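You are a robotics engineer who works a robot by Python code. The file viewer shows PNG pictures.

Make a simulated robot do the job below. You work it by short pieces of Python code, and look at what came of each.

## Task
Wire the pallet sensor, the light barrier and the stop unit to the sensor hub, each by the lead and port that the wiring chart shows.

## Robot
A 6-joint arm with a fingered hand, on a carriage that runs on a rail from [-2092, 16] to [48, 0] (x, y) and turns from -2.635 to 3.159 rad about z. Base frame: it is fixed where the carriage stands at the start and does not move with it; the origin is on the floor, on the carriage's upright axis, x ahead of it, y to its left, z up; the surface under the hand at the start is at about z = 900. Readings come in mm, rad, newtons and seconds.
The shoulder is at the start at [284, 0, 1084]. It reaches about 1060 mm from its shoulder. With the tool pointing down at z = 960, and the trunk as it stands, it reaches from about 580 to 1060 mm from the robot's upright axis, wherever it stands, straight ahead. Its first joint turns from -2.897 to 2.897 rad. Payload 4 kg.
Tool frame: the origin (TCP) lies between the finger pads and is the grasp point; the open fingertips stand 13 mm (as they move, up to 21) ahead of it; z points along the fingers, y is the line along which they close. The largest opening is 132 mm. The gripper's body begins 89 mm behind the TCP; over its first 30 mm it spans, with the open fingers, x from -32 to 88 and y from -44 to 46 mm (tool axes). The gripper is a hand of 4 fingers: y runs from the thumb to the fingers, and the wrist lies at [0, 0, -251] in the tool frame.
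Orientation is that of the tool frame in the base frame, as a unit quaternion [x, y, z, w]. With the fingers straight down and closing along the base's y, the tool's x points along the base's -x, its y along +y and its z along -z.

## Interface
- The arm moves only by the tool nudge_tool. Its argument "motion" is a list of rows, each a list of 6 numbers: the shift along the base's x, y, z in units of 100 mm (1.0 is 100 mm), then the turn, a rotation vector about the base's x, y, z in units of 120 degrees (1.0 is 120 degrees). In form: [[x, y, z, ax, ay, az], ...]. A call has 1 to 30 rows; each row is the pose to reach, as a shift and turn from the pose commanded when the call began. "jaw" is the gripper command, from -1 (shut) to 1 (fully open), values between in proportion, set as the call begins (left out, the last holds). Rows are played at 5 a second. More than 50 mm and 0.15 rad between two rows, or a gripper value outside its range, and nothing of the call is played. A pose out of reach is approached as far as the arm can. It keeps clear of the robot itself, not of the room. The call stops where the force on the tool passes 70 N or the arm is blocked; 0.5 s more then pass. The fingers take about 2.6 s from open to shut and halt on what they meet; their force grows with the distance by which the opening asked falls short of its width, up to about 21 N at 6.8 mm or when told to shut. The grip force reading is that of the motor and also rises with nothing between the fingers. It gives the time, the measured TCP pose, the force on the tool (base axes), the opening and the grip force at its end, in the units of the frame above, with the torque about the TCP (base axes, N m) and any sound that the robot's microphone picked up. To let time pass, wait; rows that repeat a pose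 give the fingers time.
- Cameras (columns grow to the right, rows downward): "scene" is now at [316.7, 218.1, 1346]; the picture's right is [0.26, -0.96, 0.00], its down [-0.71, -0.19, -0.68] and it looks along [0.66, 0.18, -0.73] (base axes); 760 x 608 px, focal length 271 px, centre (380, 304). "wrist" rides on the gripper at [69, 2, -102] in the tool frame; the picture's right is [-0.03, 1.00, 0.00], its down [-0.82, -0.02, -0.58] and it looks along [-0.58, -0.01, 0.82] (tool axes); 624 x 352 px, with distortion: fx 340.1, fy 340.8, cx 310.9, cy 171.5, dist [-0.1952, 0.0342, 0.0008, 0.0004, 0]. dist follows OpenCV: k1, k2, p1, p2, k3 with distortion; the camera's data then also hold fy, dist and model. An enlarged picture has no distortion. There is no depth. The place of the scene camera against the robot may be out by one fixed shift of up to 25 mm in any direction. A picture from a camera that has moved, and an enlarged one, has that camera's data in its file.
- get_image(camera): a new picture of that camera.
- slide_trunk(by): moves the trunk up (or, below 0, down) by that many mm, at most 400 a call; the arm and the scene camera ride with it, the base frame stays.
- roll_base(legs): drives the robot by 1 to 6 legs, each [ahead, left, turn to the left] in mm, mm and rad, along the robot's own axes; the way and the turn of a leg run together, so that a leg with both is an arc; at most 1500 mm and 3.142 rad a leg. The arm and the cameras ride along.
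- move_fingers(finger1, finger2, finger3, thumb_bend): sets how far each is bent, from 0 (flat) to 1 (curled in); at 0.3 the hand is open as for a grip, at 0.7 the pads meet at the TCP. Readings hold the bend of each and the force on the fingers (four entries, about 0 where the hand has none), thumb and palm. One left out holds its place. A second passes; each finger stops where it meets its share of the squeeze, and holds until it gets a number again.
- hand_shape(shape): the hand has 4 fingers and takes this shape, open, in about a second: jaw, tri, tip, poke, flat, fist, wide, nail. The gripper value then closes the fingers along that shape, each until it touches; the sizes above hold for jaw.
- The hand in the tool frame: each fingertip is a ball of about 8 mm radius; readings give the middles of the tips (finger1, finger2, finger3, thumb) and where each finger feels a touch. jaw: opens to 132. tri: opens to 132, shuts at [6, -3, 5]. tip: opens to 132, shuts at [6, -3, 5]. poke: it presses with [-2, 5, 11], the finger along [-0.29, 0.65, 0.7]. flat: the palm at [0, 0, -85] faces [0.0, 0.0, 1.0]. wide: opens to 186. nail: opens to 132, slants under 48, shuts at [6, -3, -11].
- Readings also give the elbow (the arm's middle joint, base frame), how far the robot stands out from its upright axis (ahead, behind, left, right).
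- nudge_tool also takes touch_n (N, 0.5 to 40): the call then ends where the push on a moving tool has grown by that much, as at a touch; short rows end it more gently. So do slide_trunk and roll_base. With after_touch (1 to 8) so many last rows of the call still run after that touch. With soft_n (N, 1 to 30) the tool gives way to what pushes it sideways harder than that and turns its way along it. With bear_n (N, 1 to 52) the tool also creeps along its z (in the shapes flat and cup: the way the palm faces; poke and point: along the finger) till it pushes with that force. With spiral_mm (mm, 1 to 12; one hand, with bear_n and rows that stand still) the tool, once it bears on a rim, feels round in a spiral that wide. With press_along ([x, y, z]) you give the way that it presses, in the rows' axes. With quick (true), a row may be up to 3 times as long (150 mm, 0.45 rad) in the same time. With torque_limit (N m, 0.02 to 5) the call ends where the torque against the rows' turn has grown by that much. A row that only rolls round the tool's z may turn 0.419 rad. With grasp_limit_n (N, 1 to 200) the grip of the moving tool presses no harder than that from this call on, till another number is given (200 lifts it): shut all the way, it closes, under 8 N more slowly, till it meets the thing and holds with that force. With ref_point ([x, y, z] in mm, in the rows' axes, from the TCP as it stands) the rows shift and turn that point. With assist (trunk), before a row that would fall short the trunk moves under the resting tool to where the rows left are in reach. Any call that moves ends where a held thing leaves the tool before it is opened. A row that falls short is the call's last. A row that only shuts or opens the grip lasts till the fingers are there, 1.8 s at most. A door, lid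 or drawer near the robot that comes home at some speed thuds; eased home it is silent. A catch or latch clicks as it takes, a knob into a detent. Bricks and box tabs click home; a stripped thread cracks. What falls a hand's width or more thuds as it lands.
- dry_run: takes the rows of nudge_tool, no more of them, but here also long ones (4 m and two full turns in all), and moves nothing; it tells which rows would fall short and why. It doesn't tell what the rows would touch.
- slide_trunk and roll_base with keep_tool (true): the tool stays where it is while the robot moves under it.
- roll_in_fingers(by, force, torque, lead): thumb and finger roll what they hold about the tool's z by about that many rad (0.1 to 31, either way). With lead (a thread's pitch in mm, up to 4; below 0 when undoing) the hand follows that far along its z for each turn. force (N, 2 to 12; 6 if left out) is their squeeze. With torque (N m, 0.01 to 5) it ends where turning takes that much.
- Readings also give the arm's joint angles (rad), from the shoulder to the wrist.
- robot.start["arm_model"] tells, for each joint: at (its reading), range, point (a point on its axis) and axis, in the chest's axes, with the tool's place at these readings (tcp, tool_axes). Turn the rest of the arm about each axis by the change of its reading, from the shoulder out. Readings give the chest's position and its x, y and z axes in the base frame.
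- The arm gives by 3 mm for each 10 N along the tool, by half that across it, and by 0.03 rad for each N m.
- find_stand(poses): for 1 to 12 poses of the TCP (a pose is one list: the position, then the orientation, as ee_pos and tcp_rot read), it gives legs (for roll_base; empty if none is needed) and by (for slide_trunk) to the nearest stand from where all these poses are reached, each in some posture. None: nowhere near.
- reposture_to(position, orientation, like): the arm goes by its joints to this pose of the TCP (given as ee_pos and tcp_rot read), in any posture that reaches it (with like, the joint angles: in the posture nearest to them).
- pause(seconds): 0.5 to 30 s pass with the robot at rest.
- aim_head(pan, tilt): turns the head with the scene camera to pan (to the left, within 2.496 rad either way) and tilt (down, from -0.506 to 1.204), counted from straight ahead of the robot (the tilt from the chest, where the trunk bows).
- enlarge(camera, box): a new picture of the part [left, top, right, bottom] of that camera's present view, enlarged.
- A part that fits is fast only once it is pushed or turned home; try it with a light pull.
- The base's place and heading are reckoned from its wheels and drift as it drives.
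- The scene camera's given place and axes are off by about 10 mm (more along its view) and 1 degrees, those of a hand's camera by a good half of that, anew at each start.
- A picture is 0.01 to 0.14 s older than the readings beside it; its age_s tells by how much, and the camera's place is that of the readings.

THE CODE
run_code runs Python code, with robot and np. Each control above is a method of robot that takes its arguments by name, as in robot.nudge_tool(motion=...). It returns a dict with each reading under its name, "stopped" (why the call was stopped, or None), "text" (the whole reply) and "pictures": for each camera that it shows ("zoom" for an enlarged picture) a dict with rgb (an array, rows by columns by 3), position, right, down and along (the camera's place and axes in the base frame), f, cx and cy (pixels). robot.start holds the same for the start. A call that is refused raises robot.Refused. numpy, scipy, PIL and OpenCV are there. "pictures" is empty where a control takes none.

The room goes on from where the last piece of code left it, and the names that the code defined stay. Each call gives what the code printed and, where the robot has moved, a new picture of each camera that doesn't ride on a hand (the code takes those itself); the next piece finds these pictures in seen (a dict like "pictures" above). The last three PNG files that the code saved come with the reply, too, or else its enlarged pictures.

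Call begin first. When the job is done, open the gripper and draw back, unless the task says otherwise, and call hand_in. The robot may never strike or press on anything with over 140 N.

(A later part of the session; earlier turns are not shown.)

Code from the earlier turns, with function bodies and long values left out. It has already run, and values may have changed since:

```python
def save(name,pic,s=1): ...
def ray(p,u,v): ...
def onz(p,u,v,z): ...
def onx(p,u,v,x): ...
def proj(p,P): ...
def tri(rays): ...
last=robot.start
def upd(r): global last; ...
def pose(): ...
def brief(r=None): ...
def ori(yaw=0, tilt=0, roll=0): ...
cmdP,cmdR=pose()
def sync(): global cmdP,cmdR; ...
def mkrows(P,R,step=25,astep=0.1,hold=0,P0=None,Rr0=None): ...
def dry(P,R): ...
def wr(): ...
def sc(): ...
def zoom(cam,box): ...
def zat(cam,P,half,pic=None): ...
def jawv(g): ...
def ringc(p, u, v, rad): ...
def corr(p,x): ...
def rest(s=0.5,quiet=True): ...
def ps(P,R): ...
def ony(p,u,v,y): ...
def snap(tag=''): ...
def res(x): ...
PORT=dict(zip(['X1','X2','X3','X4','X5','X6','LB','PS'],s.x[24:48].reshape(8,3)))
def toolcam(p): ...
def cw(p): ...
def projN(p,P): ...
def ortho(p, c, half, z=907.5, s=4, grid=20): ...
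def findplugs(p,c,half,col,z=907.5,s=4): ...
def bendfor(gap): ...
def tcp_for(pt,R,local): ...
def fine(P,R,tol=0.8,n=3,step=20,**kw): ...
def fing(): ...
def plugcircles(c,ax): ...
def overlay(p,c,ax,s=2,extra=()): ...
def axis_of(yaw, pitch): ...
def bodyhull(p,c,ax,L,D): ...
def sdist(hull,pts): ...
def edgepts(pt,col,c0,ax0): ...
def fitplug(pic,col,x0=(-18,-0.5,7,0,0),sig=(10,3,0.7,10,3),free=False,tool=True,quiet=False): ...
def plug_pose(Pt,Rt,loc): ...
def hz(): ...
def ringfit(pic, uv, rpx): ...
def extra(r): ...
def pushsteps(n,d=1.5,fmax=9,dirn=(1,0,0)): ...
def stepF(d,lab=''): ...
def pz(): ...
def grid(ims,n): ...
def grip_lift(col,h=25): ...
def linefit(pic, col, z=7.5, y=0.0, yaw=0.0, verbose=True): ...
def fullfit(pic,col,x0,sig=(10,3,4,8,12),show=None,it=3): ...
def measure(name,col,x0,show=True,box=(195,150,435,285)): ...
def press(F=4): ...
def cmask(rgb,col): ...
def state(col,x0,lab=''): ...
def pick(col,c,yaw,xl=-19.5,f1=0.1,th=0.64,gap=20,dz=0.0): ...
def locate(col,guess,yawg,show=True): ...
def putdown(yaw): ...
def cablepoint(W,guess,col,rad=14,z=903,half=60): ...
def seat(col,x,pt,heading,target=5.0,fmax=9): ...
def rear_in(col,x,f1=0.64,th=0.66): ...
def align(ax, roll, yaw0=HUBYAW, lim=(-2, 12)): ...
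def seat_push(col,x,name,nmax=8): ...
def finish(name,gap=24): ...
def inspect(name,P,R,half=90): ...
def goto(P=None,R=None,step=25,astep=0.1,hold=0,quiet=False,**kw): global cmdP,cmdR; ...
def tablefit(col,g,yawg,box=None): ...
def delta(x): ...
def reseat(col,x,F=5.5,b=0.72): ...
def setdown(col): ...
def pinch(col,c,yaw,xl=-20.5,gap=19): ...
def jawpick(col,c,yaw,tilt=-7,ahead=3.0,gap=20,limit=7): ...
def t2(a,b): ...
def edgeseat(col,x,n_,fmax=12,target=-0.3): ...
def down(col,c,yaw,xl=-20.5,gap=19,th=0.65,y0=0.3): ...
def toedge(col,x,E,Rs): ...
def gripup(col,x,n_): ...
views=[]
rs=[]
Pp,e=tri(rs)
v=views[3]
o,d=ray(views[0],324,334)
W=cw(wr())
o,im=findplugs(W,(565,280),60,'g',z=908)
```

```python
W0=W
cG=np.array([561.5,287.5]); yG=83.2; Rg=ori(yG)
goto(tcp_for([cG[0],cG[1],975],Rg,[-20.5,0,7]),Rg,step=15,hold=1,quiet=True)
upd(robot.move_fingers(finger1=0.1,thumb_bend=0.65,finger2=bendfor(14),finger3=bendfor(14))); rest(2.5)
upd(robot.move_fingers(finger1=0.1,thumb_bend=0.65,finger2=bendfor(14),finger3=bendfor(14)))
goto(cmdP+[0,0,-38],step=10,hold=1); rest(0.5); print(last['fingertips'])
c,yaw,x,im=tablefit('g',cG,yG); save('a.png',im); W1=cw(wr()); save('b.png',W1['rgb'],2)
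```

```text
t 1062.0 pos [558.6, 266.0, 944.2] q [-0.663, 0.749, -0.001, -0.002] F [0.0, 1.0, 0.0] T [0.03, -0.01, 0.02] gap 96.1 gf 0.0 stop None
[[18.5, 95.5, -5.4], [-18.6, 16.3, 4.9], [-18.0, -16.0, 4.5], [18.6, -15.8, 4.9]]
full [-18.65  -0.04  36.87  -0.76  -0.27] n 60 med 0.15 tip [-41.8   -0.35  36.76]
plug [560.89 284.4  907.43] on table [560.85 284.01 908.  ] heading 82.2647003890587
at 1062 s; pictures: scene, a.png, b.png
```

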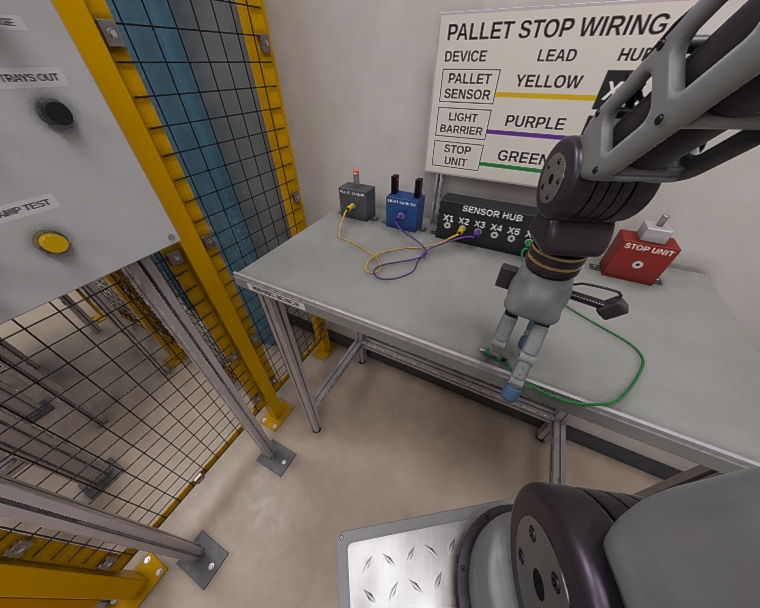

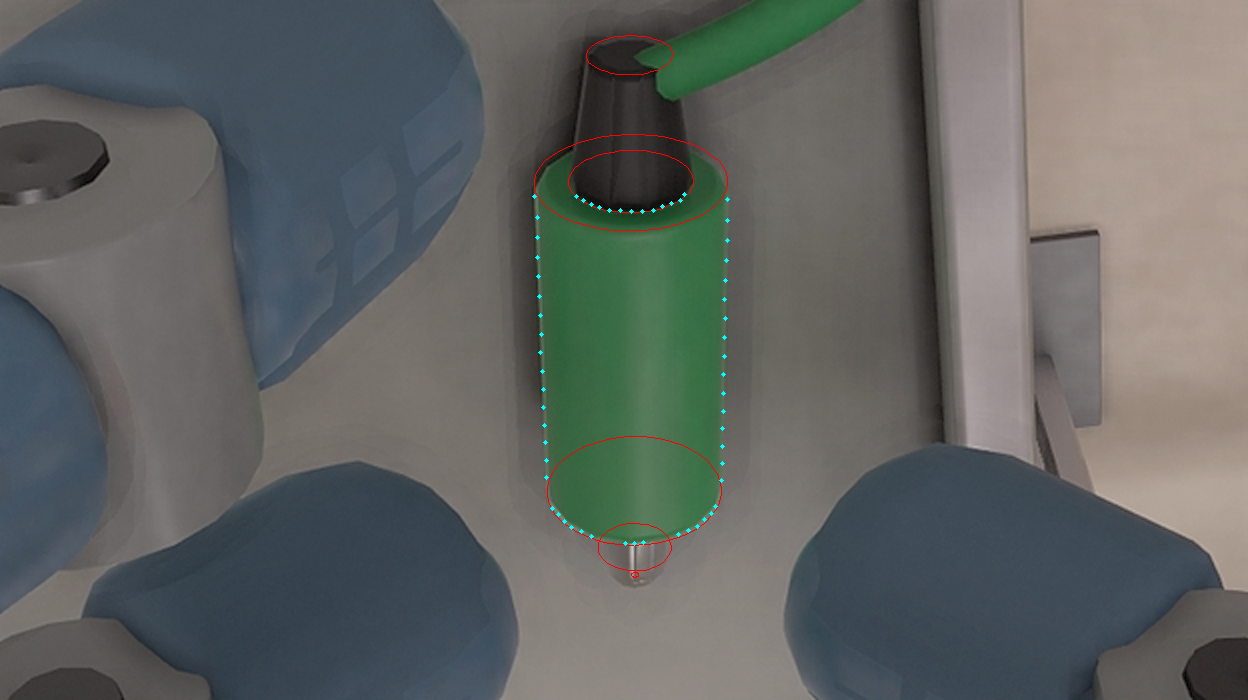

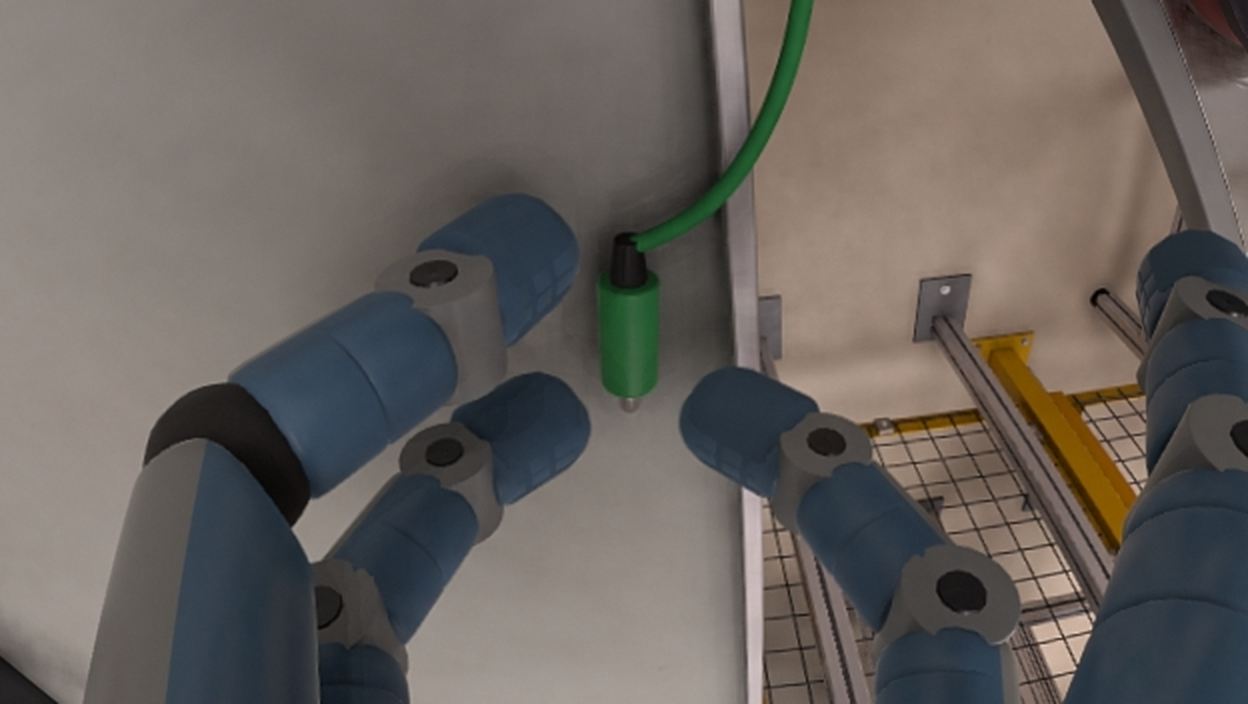

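```python
x,ax,tip,im=down('g',c,yaw,xl=-20.5,gap=13,th=0.65,y0=0.8); save('a.png',im); print(last['finger forces'],last.get('touch'))
```

```text
t 1066.8 pos [558.6, 264.6, 927.6] q [-0.657, 0.754, -0.001, -0.003] F [-0.4, 0.0, 0.5] T [-0.02, -0.02, -0.01] gap 96.1 gf 0.1 stop None
above t 1066.8 ff [0.0, 0.0, 0.0, 0.1] tips [[-17.4, 13.6, 5.5], [-17.6, -14.0, 5.2]] touch None full [-21.37   1.48  20.     0.28  -0.21] n 56 med 0.23 tip [-44.52   1.59  19.92]
down t 1071.0 ff [0.0, 2.9, 0.4, 0.1] tips [[-17.4, 13.6, 5.5], [-18.5, -15.0, 6.1]] touch [None, [-17.9, 24.3, 5.7], [-21.1, -13.0, 13.4], None] full [-20.66   0.61   7.84  -0.01  -0.39] n 56 med 0.23 tip [-43.81   0.61   7.69]
[560.3, 266.3, 916.1] [2.6, -0.4, 2.4]
[0.0, 2.9, 0.4, 0.1, 0.0, 0.1] [None, [-17.9, 24.3, 5.7], [-21.1, -13.0, 13.4], None]
at 1071 s; pictures: scene, a.png
```

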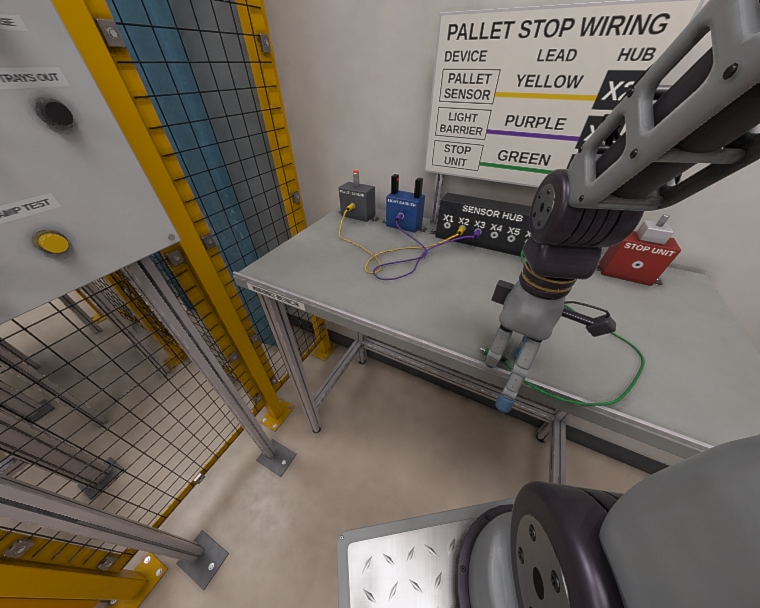

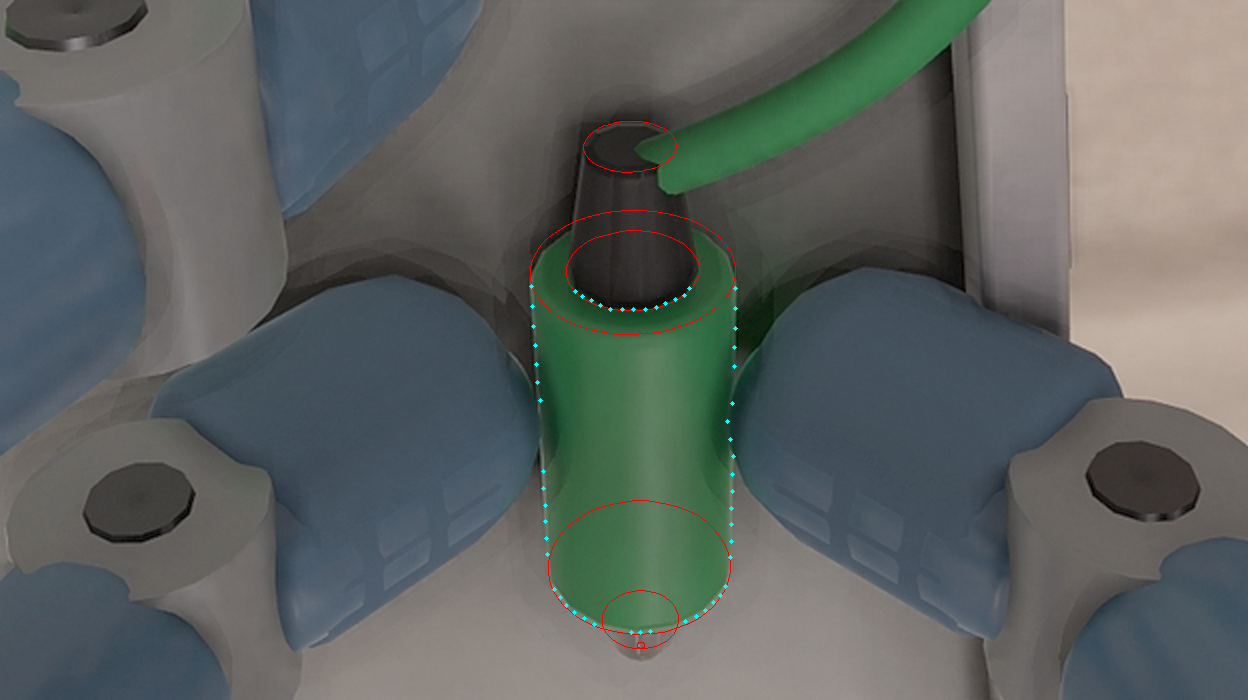

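```python
goto(cmdP+[1.5,0,0.8],hold=2); print(last['finger forces'])
goto(cmdP+[0,0,-5],step=0.7,touch_n=2.5); x,ax,tip,im=state('g',x,'down')
for i in range(3):
    if max(last['finger forces'][1:3])<0.6: break
    goto(cmdP+[0.3,0,0.4],hold=2,quiet=True)
print(last['finger forces'],last['ee_pos'])
upd(robot.move_fingers(finger2=0.72,finger3=0.72)); x,ax,tip,im=state('g',x,'closed'); delta(x)
goto(cmdP+[3,0,12],step=4,hold=1,quiet=True); x,ax,tip,im=state('g',x,'lifted'); d=delta(x); save('a.png',im)
```

```text
STOP stopped in row 2: the held thing left the tool; the commanded pose is now the measured one
t 1071.8 pos [560.8, 266.3, 916.5] q [-0.656, 0.754, 0.0, -0.003] F [2.0, 1.0, 1.4] T [0.04, 0.02, -0.03] gap 96.1 gf 1.3 stop stopped in row 2: the held thing left the tool; the commanded pose is now the measured one
[0.0, 2.1, 0.1, 0.0, 0.0, 0.0]
t 1073.0 pos [560.3, 266.1, 916.2] q [-0.657, 0.754, -0.001, -0.002] F [1.3, 0.4, 2.1] T [0.04, -0.01, -0.05] gap 96.1 gf 1.1 stop stopped in row 3: the force on the tool changed by as much as was asked; the commanded pose now lies on the row's line, as far along as the tool got
down t 1073.0 ff [0.0, 1.1, 0.9, 0.0] tips [[-17.9, 15.3, 4.0], [-18.2, -14.7, 6.1]] touch [None, [-17.6, 24.7, 5.6], [-19.8, -13.7, 14.7], None] full [-20.42   0.48   7.67  -0.46  -0.18] n 54 med 0.25 tip [-43.56   0.3    7.6 ]
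STOP stopped in row 2: the held thing left the tool; the commanded pose is now the measured one
STOP stopped in row 2: the held thing left the tool; the commanded pose is now the measured one
[0.0, 0.6, 0.1, 0.0, 0.0, 0.0] [560.2, 264.7, 914.9]
closed t 1076.7 ff [0.1, 5.6, 6.3, 0.0] tips [[-18.4, 11.4, 5.5], [-17.7, -13.3, 5.8]] touch [None, [-18.2, 6.7, 6.8], [-17.4, -7.5, 8.6], None] full [-21.35  -0.36   9.31  -0.32  -0.58] n 41 med 0.25 tip [-44.5   -0.49   9.08]
   delta 3.7 ahead 3.3
lifted t 1077.9 ff [0.1, 5.2, 5.1, 0.0] tips [[-17.6, 11.5, 5.6], [-17.7, -13.3, 5.8]] touch [None, [-18.8, 6.3, 6.8], [-17.3, -7.2, 7.9], None] full [-21.39   0.04   9.45  -0.29  -0.8 ] n 41 med 0.23 tip [-44.53  -0.08   9.13]
   delta 3.8 ahead 3.7
at 1078 s; pictures: scene, a.png
```

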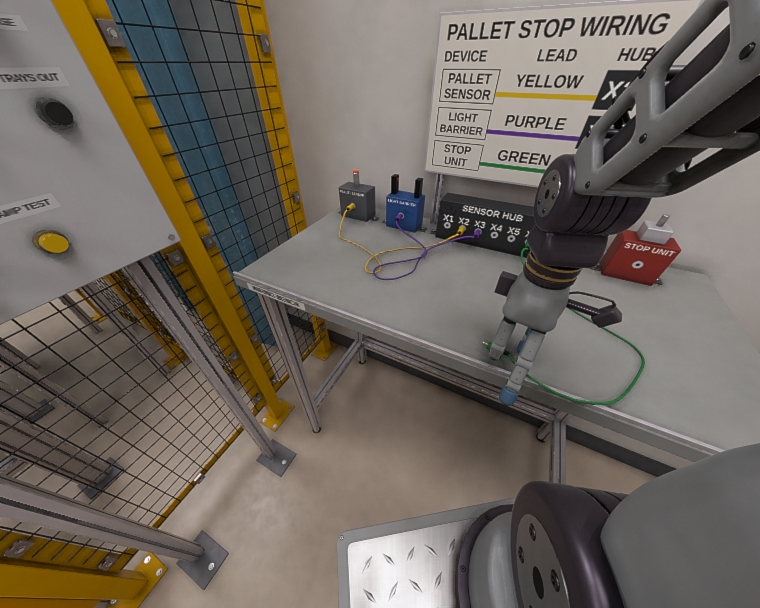

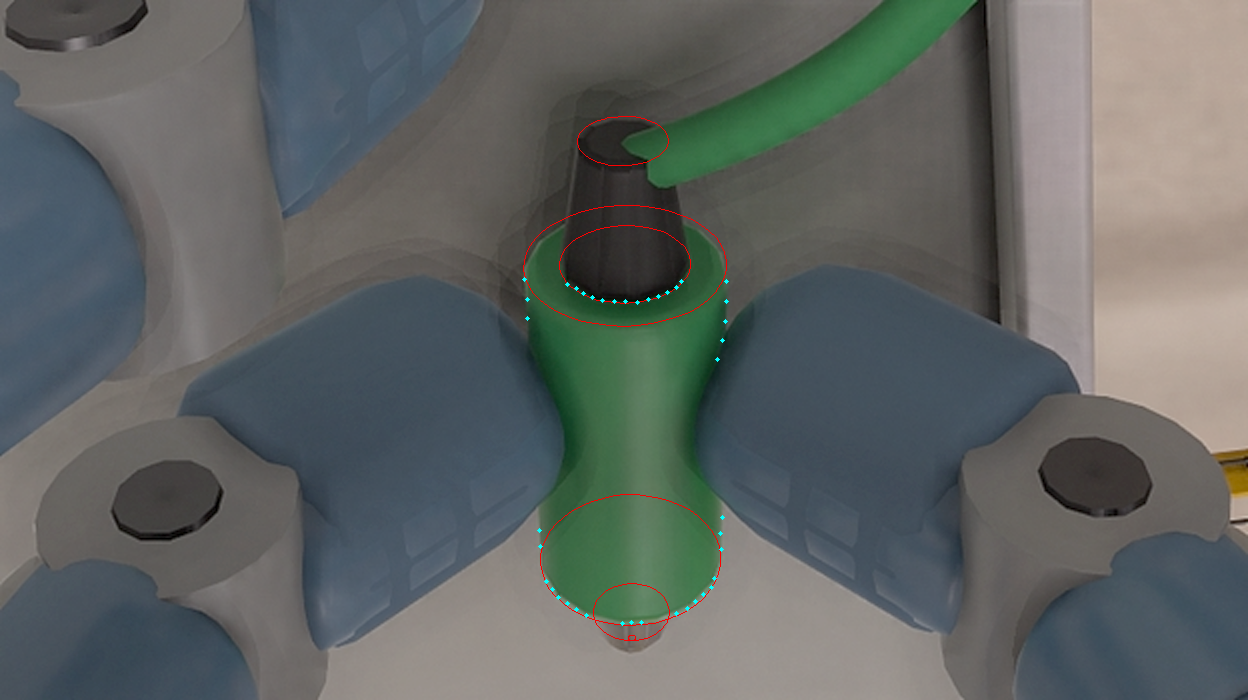

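```python
goto([620,270,926],ori(60),step=6,astep=0.05,quiet=True); x,ax,tip,im=state('g',x,'on way')
if tip is not None and x[2]<12:
    goto([690,270,925],ori(15),step=6,astep=0.05,hold=1); x,ax,tip,im=state('g',x,'there')
    setdown('g'); P,R=pose(); g=P+R.apply([-21,0,0])
    c,yaw,x,im=tablefit('g',g[:2],15)
save('a.png',im); save('b.png',wr(),2)
```

```text
on way t 1080.4 ff [0.0, 5.4, 5.1, 0.0] tips [[-17.6, 11.5, 5.6], [-17.7, -13.3, 5.8]] touch [None, [-18.1, 5.7, 7.1], [-18.7, -7.4, 8.1], None] full [-21.39   0.05   9.47  -0.19  -0.94] n 41 med 0.28 tip [-44.54  -0.03   9.09]
t 1084.2 pos [689.5, 267.9, 924.4] q [-0.131, 0.991, -0.001, 0.001] F [0.2, 0.0, -0.6] T [0.01, -0.02, -0.01] gap 96.1 gf 5.0 stop None
there t 1084.2 ff [0.0, 5.3, 5.2, 0.0] tips [[-17.6, 11.5, 5.6], [-17.7, -13.3, 5.8]] touch [None, [-18.5, 6.1, 6.6], [-18.1, -8.2, 8.1], None] full [-21.39   0.07   9.52  -0.05  -0.86] n 39 med 0.29 tip [-44.54   0.05   9.17]
full [-20.56   2.39  34.     5.43   0.05] n 60 med 0.21 tip [-43.61   4.58  34.02]
plug [709.21 276.99 906.53] on table [708.19 276.69 908.  ] heading 20.494935016105252
at 1091 s; pictures: scene, a.png, b.png
```

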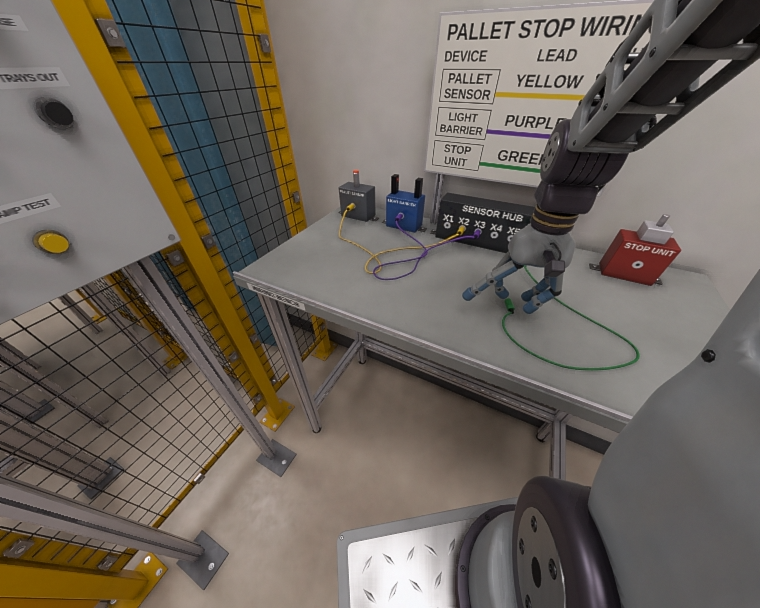

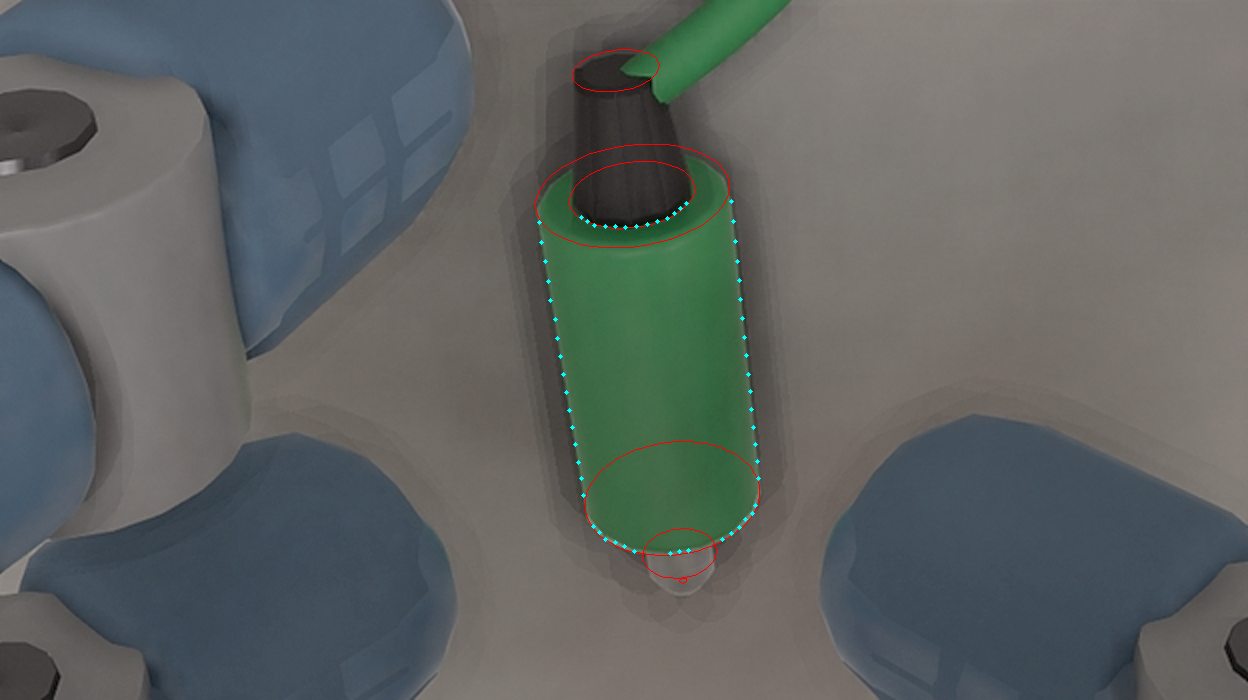

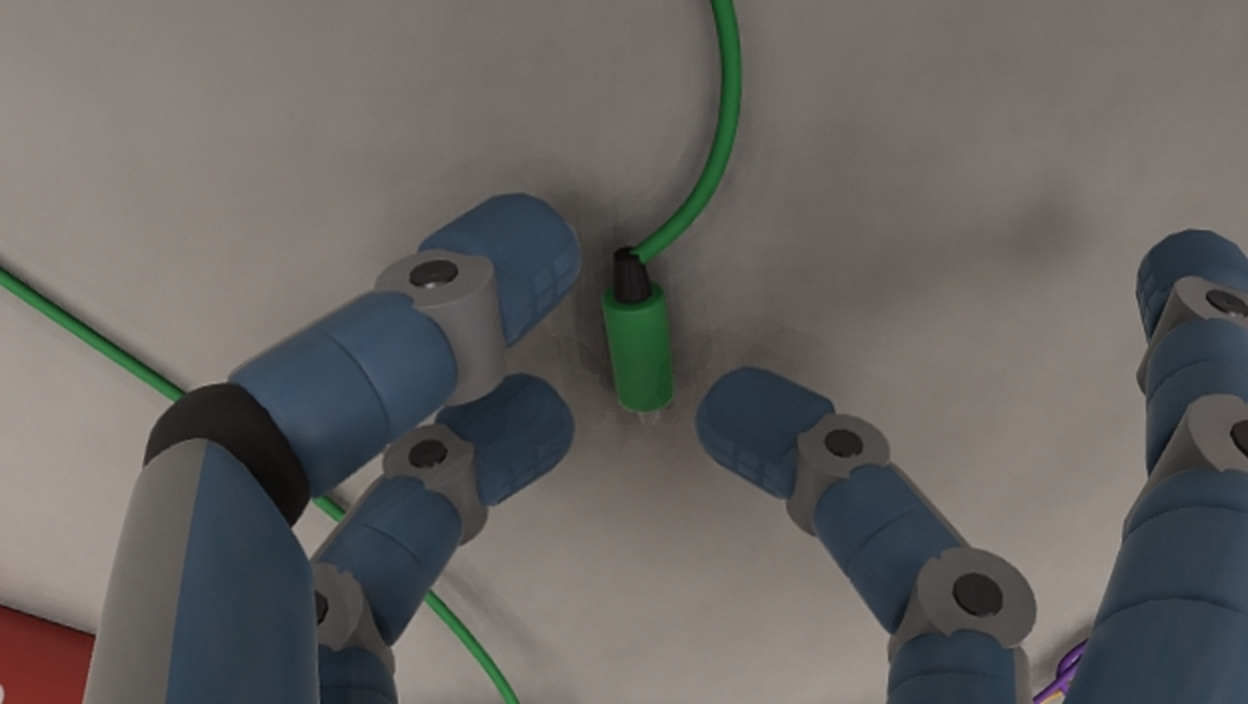

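```python
x,ax,tip,d=pinch('g',c,yaw)
if tip is not None and x[2]<9.6:
    x,ax,tip,im=rear_in('g',x,f1=0.65,th=0.66); delta(x)
    goto(jaw=-1,hold=2,grasp_limit_n=4.5); x,ax,tip,im=state('g',x,'jaw'); delta(x)
    save('a.png',im)
```

```text
t 1093.2 pos [688.6, 269.3, 924.5] q [-0.177, 0.984, -0.001, 0.001] F [-0.6, 0.0, -0.3] T [-0.02, 0.0, 0.0] gap 96.0 gf 0.0 stop None
down t 1096.3 ff [0.0, 1.8, 0.0, 0.1] tips [[-17.7, 18.4, 5.1], [-18.6, -17.7, 4.2]] touch [None, [-17.9, 17.3, 15.3], None, None] full [-21.89  -0.24   7.4    0.13   0.13] n 60 med 0.21 tip [-45.04  -0.18   7.45]
[0.0, 0.0, 0.1, 0.0, 0.0, 0.0] [688.5, 269.7, 914.7]
closed t 1097.9 ff [0.0, 4.8, 4.7, 0.1] tips [[-17.7, 12.9, 5.9], [-17.5, -12.1, 4.8]] touch [None, [-18.0, 7.6, 5.6], [-17.3, -7.1, 6.6], None] full [-22.14   0.72   8.15   0.46  -0.05] n 41 med 0.22 tip [-45.29   0.91   8.13]
   delta 2.8 ahead 4.5
lifted t 1099.0 ff [0.0, 4.5, 4.4, 0.0] tips [[-17.7, 12.9, 5.9], [-18.6, -11.8, 6.4]] touch [None, [-18.1, 7.0, 7.3], [-18.3, -7.6, 7.1], None] full [-22.23   0.59   8.58   0.52  -0.22] n 42 med 0.22 tip [-45.38   0.8    8.49]
   delta 2.4 ahead 4.1
rear in t 1102.1 ff [0.0, 4.2, 4.9, 0.0] tips [[-18.4, 11.0, 6.1], [-17.3, -12.9, 6.0]] touch [None, [-18.7, 6.2, 6.6], [-18.1, -6.9, 6.9], None] full [-22.19   0.45   8.62   2.16   1.41] n 39 med 0.25 tip [-45.32   1.32   9.19]
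   delta 2.5 ahead 4.5
t 1104.0 pos [688.0, 271.3, 926.2] q [-0.177, 0.984, -0.001, 0.001] F [-0.6, 0.4, 0.4] T [0.03, -0.02, 0.0] gap 0.0 gf 4.8 stop None
jaw t 1104.0 ff [0.0, 0.1, 0.0, 0.1] tips [[-17.6, 6.4, 4.4], [-17.6, -7.5, 3.6]] touch None no fit
   delta 4.5 ahead 4.7
Traceback (most recent call last):
  File "code126", line 5, in <module>
    save('a.png',im)
    ~~~~^^^^^^^^^^^^
  File "code1", line 6, in save
    im=Image.fromarray(pic['rgb'] if isinstance(pic,dict) else pic)
AttributeError: 'NoneType' object has no attribute '__array_interface__'
at 1104 s; pictures: scene, a.png
```

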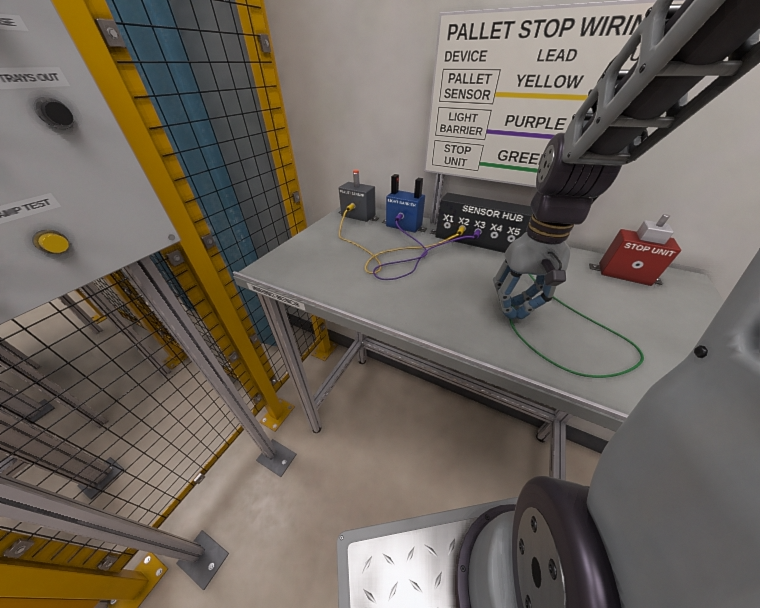

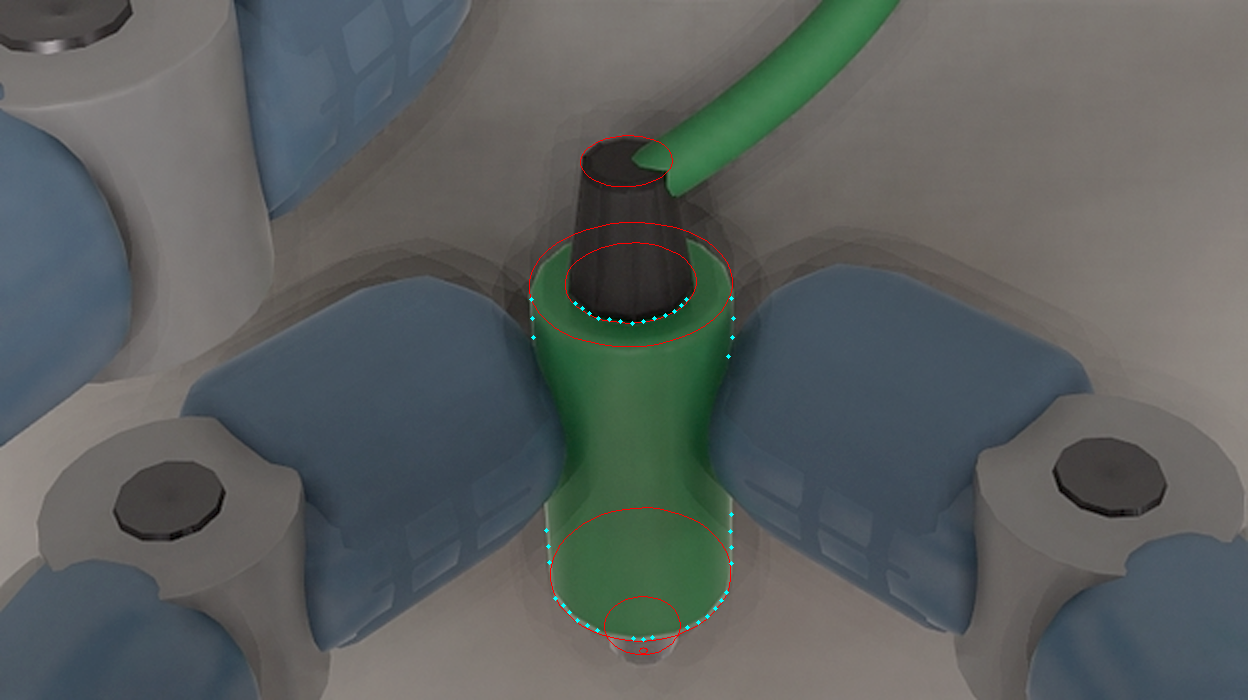

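```python
save('a.png',wr(),2)
goto(jaw=jawv(30),hold=6,grasp_limit_n=200,quiet=True)
goto(cmdP+[0,0,40],step=10,hold=1,jaw=0.3); rest(1.5)
W=cw(wr()); o,im=findplugs(W,(705,275),60,'g',z=908); save('b.png',im,2); save('c.png',W['rgb'],2)
```

```text
t 1107.5 pos [688.0, 270.2, 968.5] q [-0.177, 0.984, -0.001, 0.001] F [-0.6, -0.6, 0.2] T [0.0, 0.02, -0.04] gap 82.1 gf 0.1 stop None
g centre [708.63 280.93] angle 39.2 size [30.06 13.5 ]
at 1109 s; pictures: scene, a.png, b.png, c.png
```

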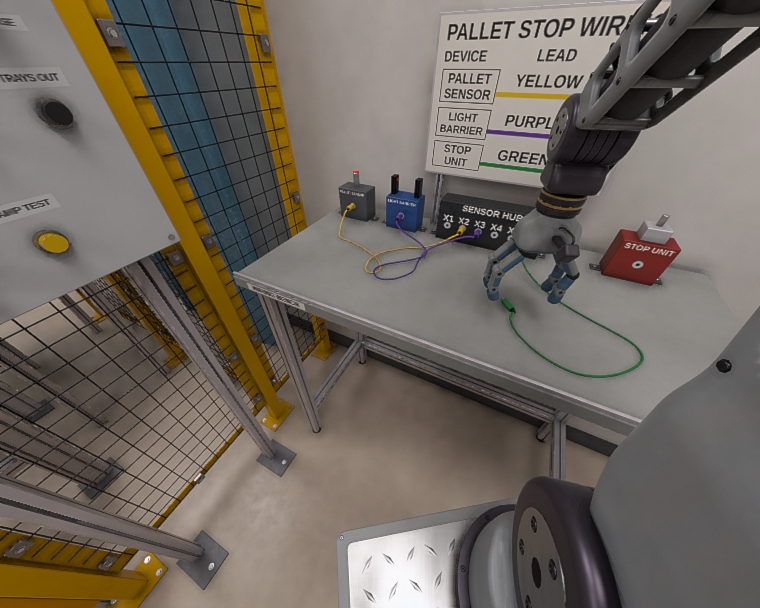

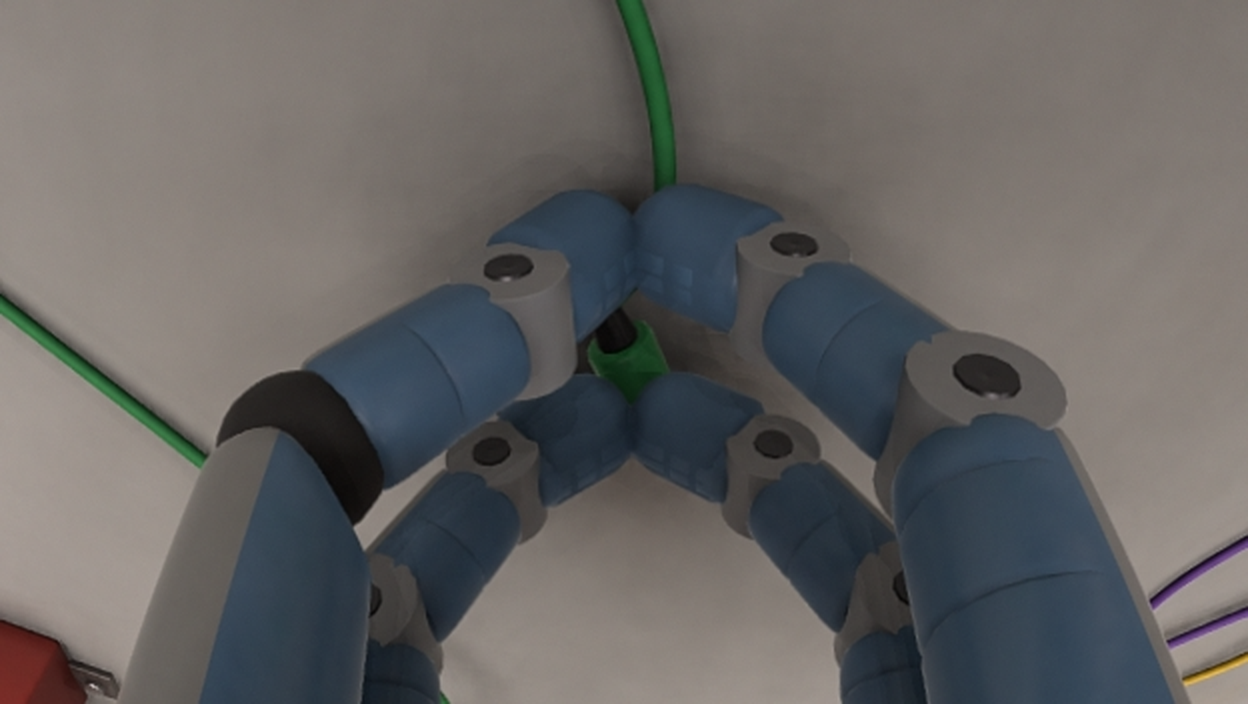

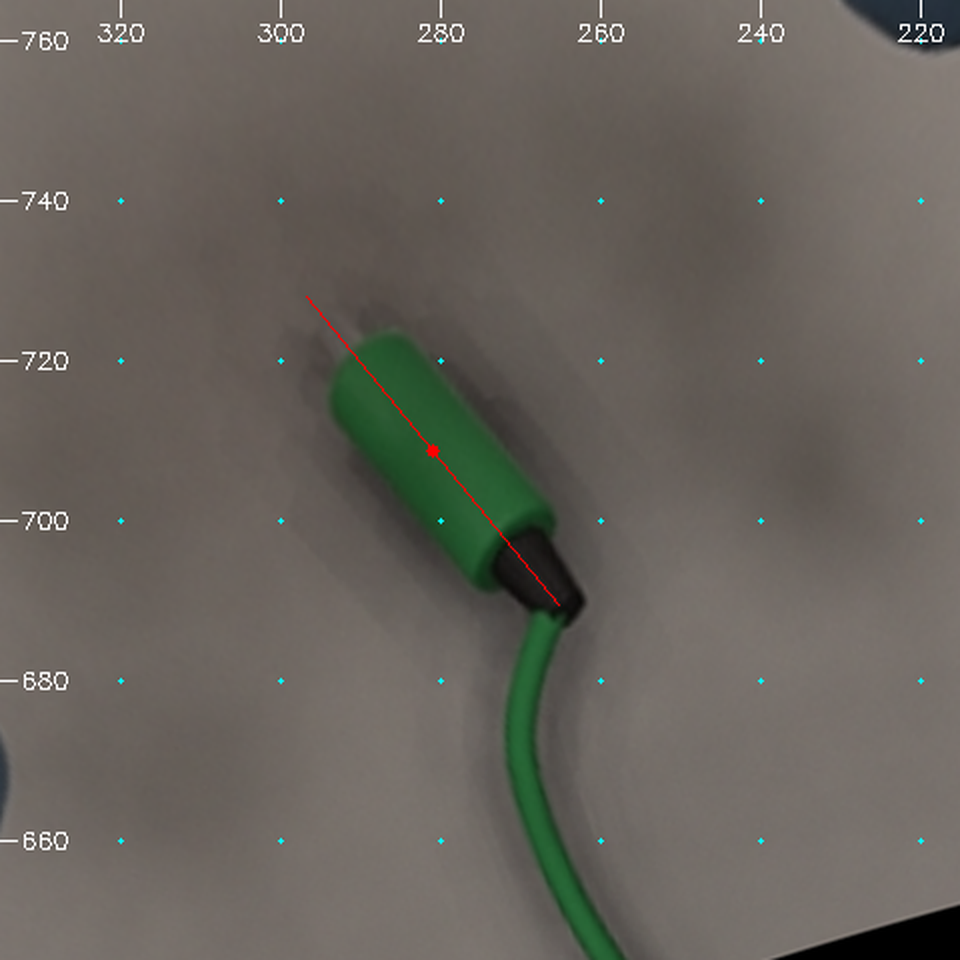

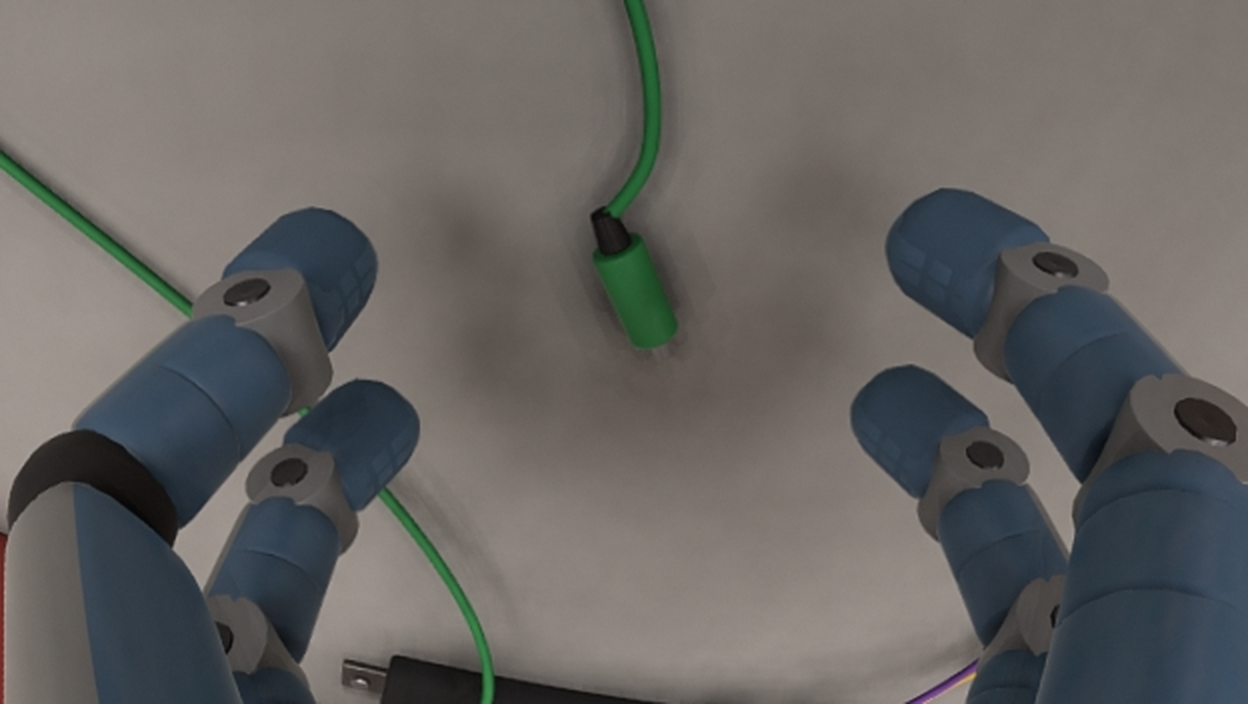

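```python
cG=np.array([707.5,280.0]); yG=39.2; Rg=ori(yG)
goto(tcp_for([cG[0],cG[1],960],Rg,[-20.5,0,7]),Rg,step=15,hold=1,quiet=True)
upd(robot.move_fingers(finger1=0.1,thumb_bend=0.65,finger2=bendfor(19),finger3=bendfor(19))); rest(2.5)
upd(robot.move_fingers(finger1=0.1,thumb_bend=0.65,finger2=bendfor(19),finger3=bendfor(19)))
goto(cmdP+[0,0,-22],step=10,hold=1,quiet=True); rest(0.5)
c,yaw,x,im=tablefit('g',cG,yG)
x,ax,tip,d=pinch('g',c,yaw,xl=-20)
if tip is not None and x[2]<9.6:
    goto([715,283,930],ori(15),step=6,astep=0.06,quiet=True)
    goto([765,285,932],ori(8),step=6,astep=0.06,hold=1); x,ax,tip,im=state('g',x,'drawn'); delta(x)
    save('a.png',im); save('b.png',wr(),2)
```

```text
full [-21.58  -0.04  37.52   0.96  -0.45] n 60 med 0.24 tip [-44.73   0.34  37.34]
plug [707.7  280.28 905.83] on table [706.53 279.32 908.  ] heading 40.11095970820799
t 1120.3 pos [690.6, 265.9, 923.9] q [-0.343, 0.939, -0.001, -0.003] F [-0.6, -0.5, 0.7] T [0.01, -0.01, -0.01] gap 96.1 gf 0.1 stop None
down t 1123.4 ff [0.0, 1.8, 0.8, 0.1] tips [[-17.7, 18.1, 5.8], [-17.6, -18.4, 6.5]] touch [None, [-19.8, 17.4, 14.7], [-21.1, -16.6, 15.1], None] full [-21.75   0.03   7.69  -0.11  -0.46] n 60 med 0.23 tip [-44.9   -0.01   7.5 ]
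STOP stopped in row 1: the held thing left the tool; the commanded pose is now the measured one
down t 1126.0 ff [0.0, 0.4, 0.0, 0.0] tips [[-18.0, 18.4, 4.5], [-17.0, -17.5, 4.4]] touch [None, [-21.8, 17.5, 13.8], None, None] full [-20.3    0.6    7.32  -0.03  -0.57] n 60 med 0.2 tip [-43.45   0.59   7.09]
[0.0, 0.4, 0.0, 0.0, 0.2, 0.0] [692.7, 266.5, 914.8]
closed t 1126.9 ff [0.0, 6.2, 5.1, 0.1] tips [[-18.1, 14.1, 6.1], [-17.9, -11.0, 5.9]] touch [None, [-19.1, 8.3, 10.4], [-18.8, -6.7, 6.9], None] full [-20.29   1.33   8.45  -0.72  -0.46] n 44 med 0.25 tip [-43.44   1.04   8.26]
   delta 2.5 ahead 2.3
lifted t 1127.9 ff [0.0, 4.2, 4.2, 0.1] tips [[-18.0, 14.5, 6.7], [-17.9, -11.0, 5.9]] touch [None, [-18.1, 7.5, 7.0], [-18.5, -6.1, 7.2], None] full [-20.26   1.57   8.89  -0.61  -0.6 ] n 43 med 0.32 tip [-43.41   1.33   8.65]
   delta 2.6 ahead 2.3
t 1132.0 pos [764.5, 285.9, 930.5] q [-0.069, 0.998, 0.002, -0.001] F [-0.7, -0.1, 0.5] T [-0.01, 0.0, 0.01] gap 95.9 gf 4.0 stop None
drawn t 1132.0 ff [0.0, 4.2, 4.1, 0.0] tips [[-18.0, 14.5, 6.7], [-17.9, -11.0, 5.9]] touch [None, [-18.2, 8.6, 7.1], [-18.1, -6.4, 7.2], None] full [-20.4    1.59   9.09  -0.27  -0.74] n 41 med 0.25 tip [-43.55   1.49   8.79]
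   delta 2.8 ahead 2.4
at 1132 s; pictures: scene, a.png, b.png
```

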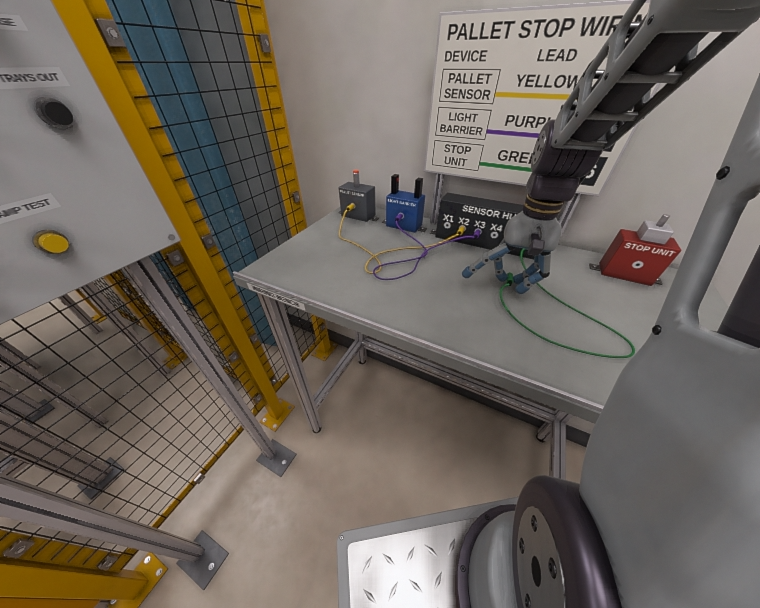

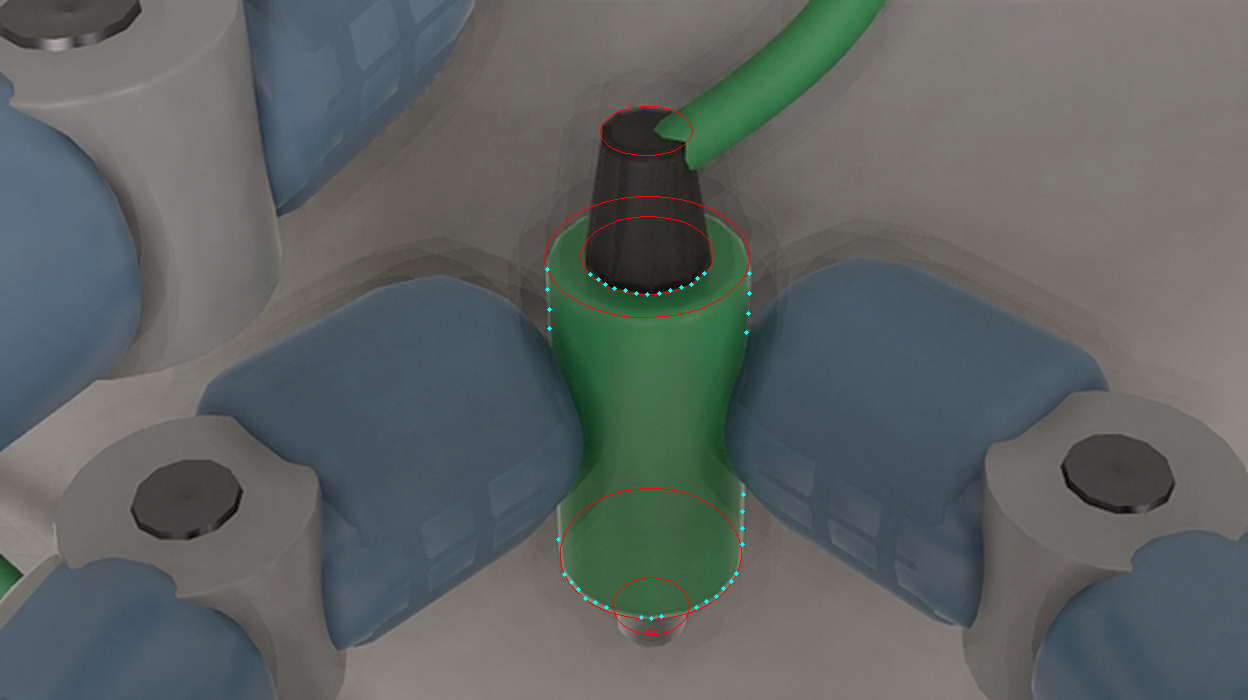

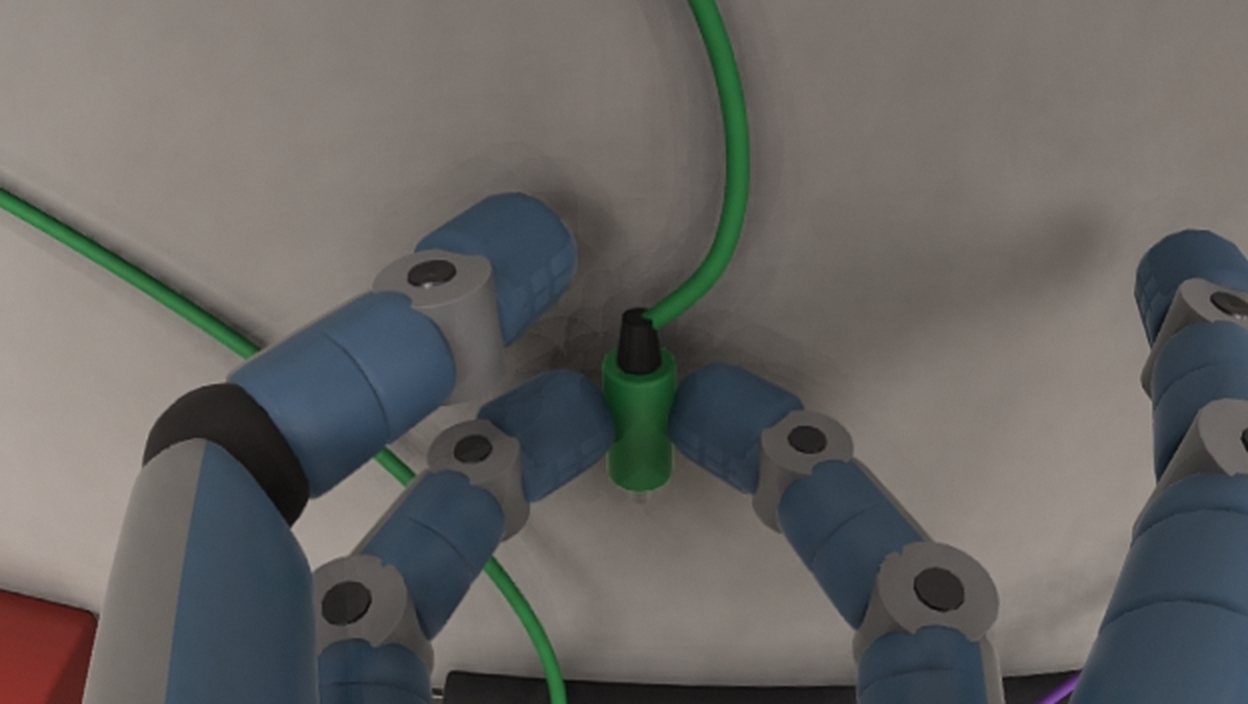

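```python
goto([765,300,928],ori(5),step=6,astep=0.06,quiet=True)
setdown('g'); P,R=pose(); g=P+R.apply([-21,1,0])
c,yaw,x,im=tablefit('g',g[:2],5)
TI=18; a_=np.array([-np.cos(np.radians(TI)),0,np.sin(np.radians(TI))]); nn=np.array([np.sin(np.radians(TI)),0,np.cos(np.radians(TI))])
loc=np.array([-18,0.3,5.3])+2.7*a_+2.2*nn
Rg=ori(yaw,TI); print(Rg.apply(a_),Rg.apply(nn),loc)
upd(robot.move_fingers(finger1=0.62,thumb_bend=0.65,finger2=bendfor(19),finger3=bendfor(19))); upd(robot.move_fingers(finger1=0.62)); upd(robot.move_fingers(finger1=0.62))
fine(tcp_for([c[0],c[1],922],Rg,loc),Rg,step=10); print(last['fingertips'])
x,ax,tip,im=state('g',(*(loc+14*nn),0,TI),'above'); save('a.png',im); save('b.png',wr(),2)
```

```text
full [-21.71   1.85  33.11   6.02  -0.16] n 60 med 0.21 tip [-44.74   4.28  33.04]
plug [786.09 303.99 907.76] on table [785.92 303.96 908.  ] heading 11.059019170695047
[ 0.98  0.19 -0.  ] [ 0.  0. -1.] [-19.89   0.3    8.23]
t 1146.7 pos [764.5, 298.3, 923.4] q [-0.093, 0.983, 0.013, 0.157] F [0.0, -0.6, -0.5] T [0.02, 0.0, -0.05] gap 22.6 gf 0.1 stop None
[[17.7, 20.6, 5.4], [-18.4, 17.9, 6.5], [-17.3, -18.0, 5.4], [18.2, -16.6, 5.3]]
above t 1146.7 ff [0.0, 0.0, 0.0, 0.0] tips [[-18.4, 17.9, 6.5], [-17.3, -18.0, 5.4]] touch None full [-16.26   1.76  21.82   2.24  17.96] n 60 med 0.13 tip [-38.27   2.62  28.96]
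at 1147 s; pictures: scene, a.png, b.png
```

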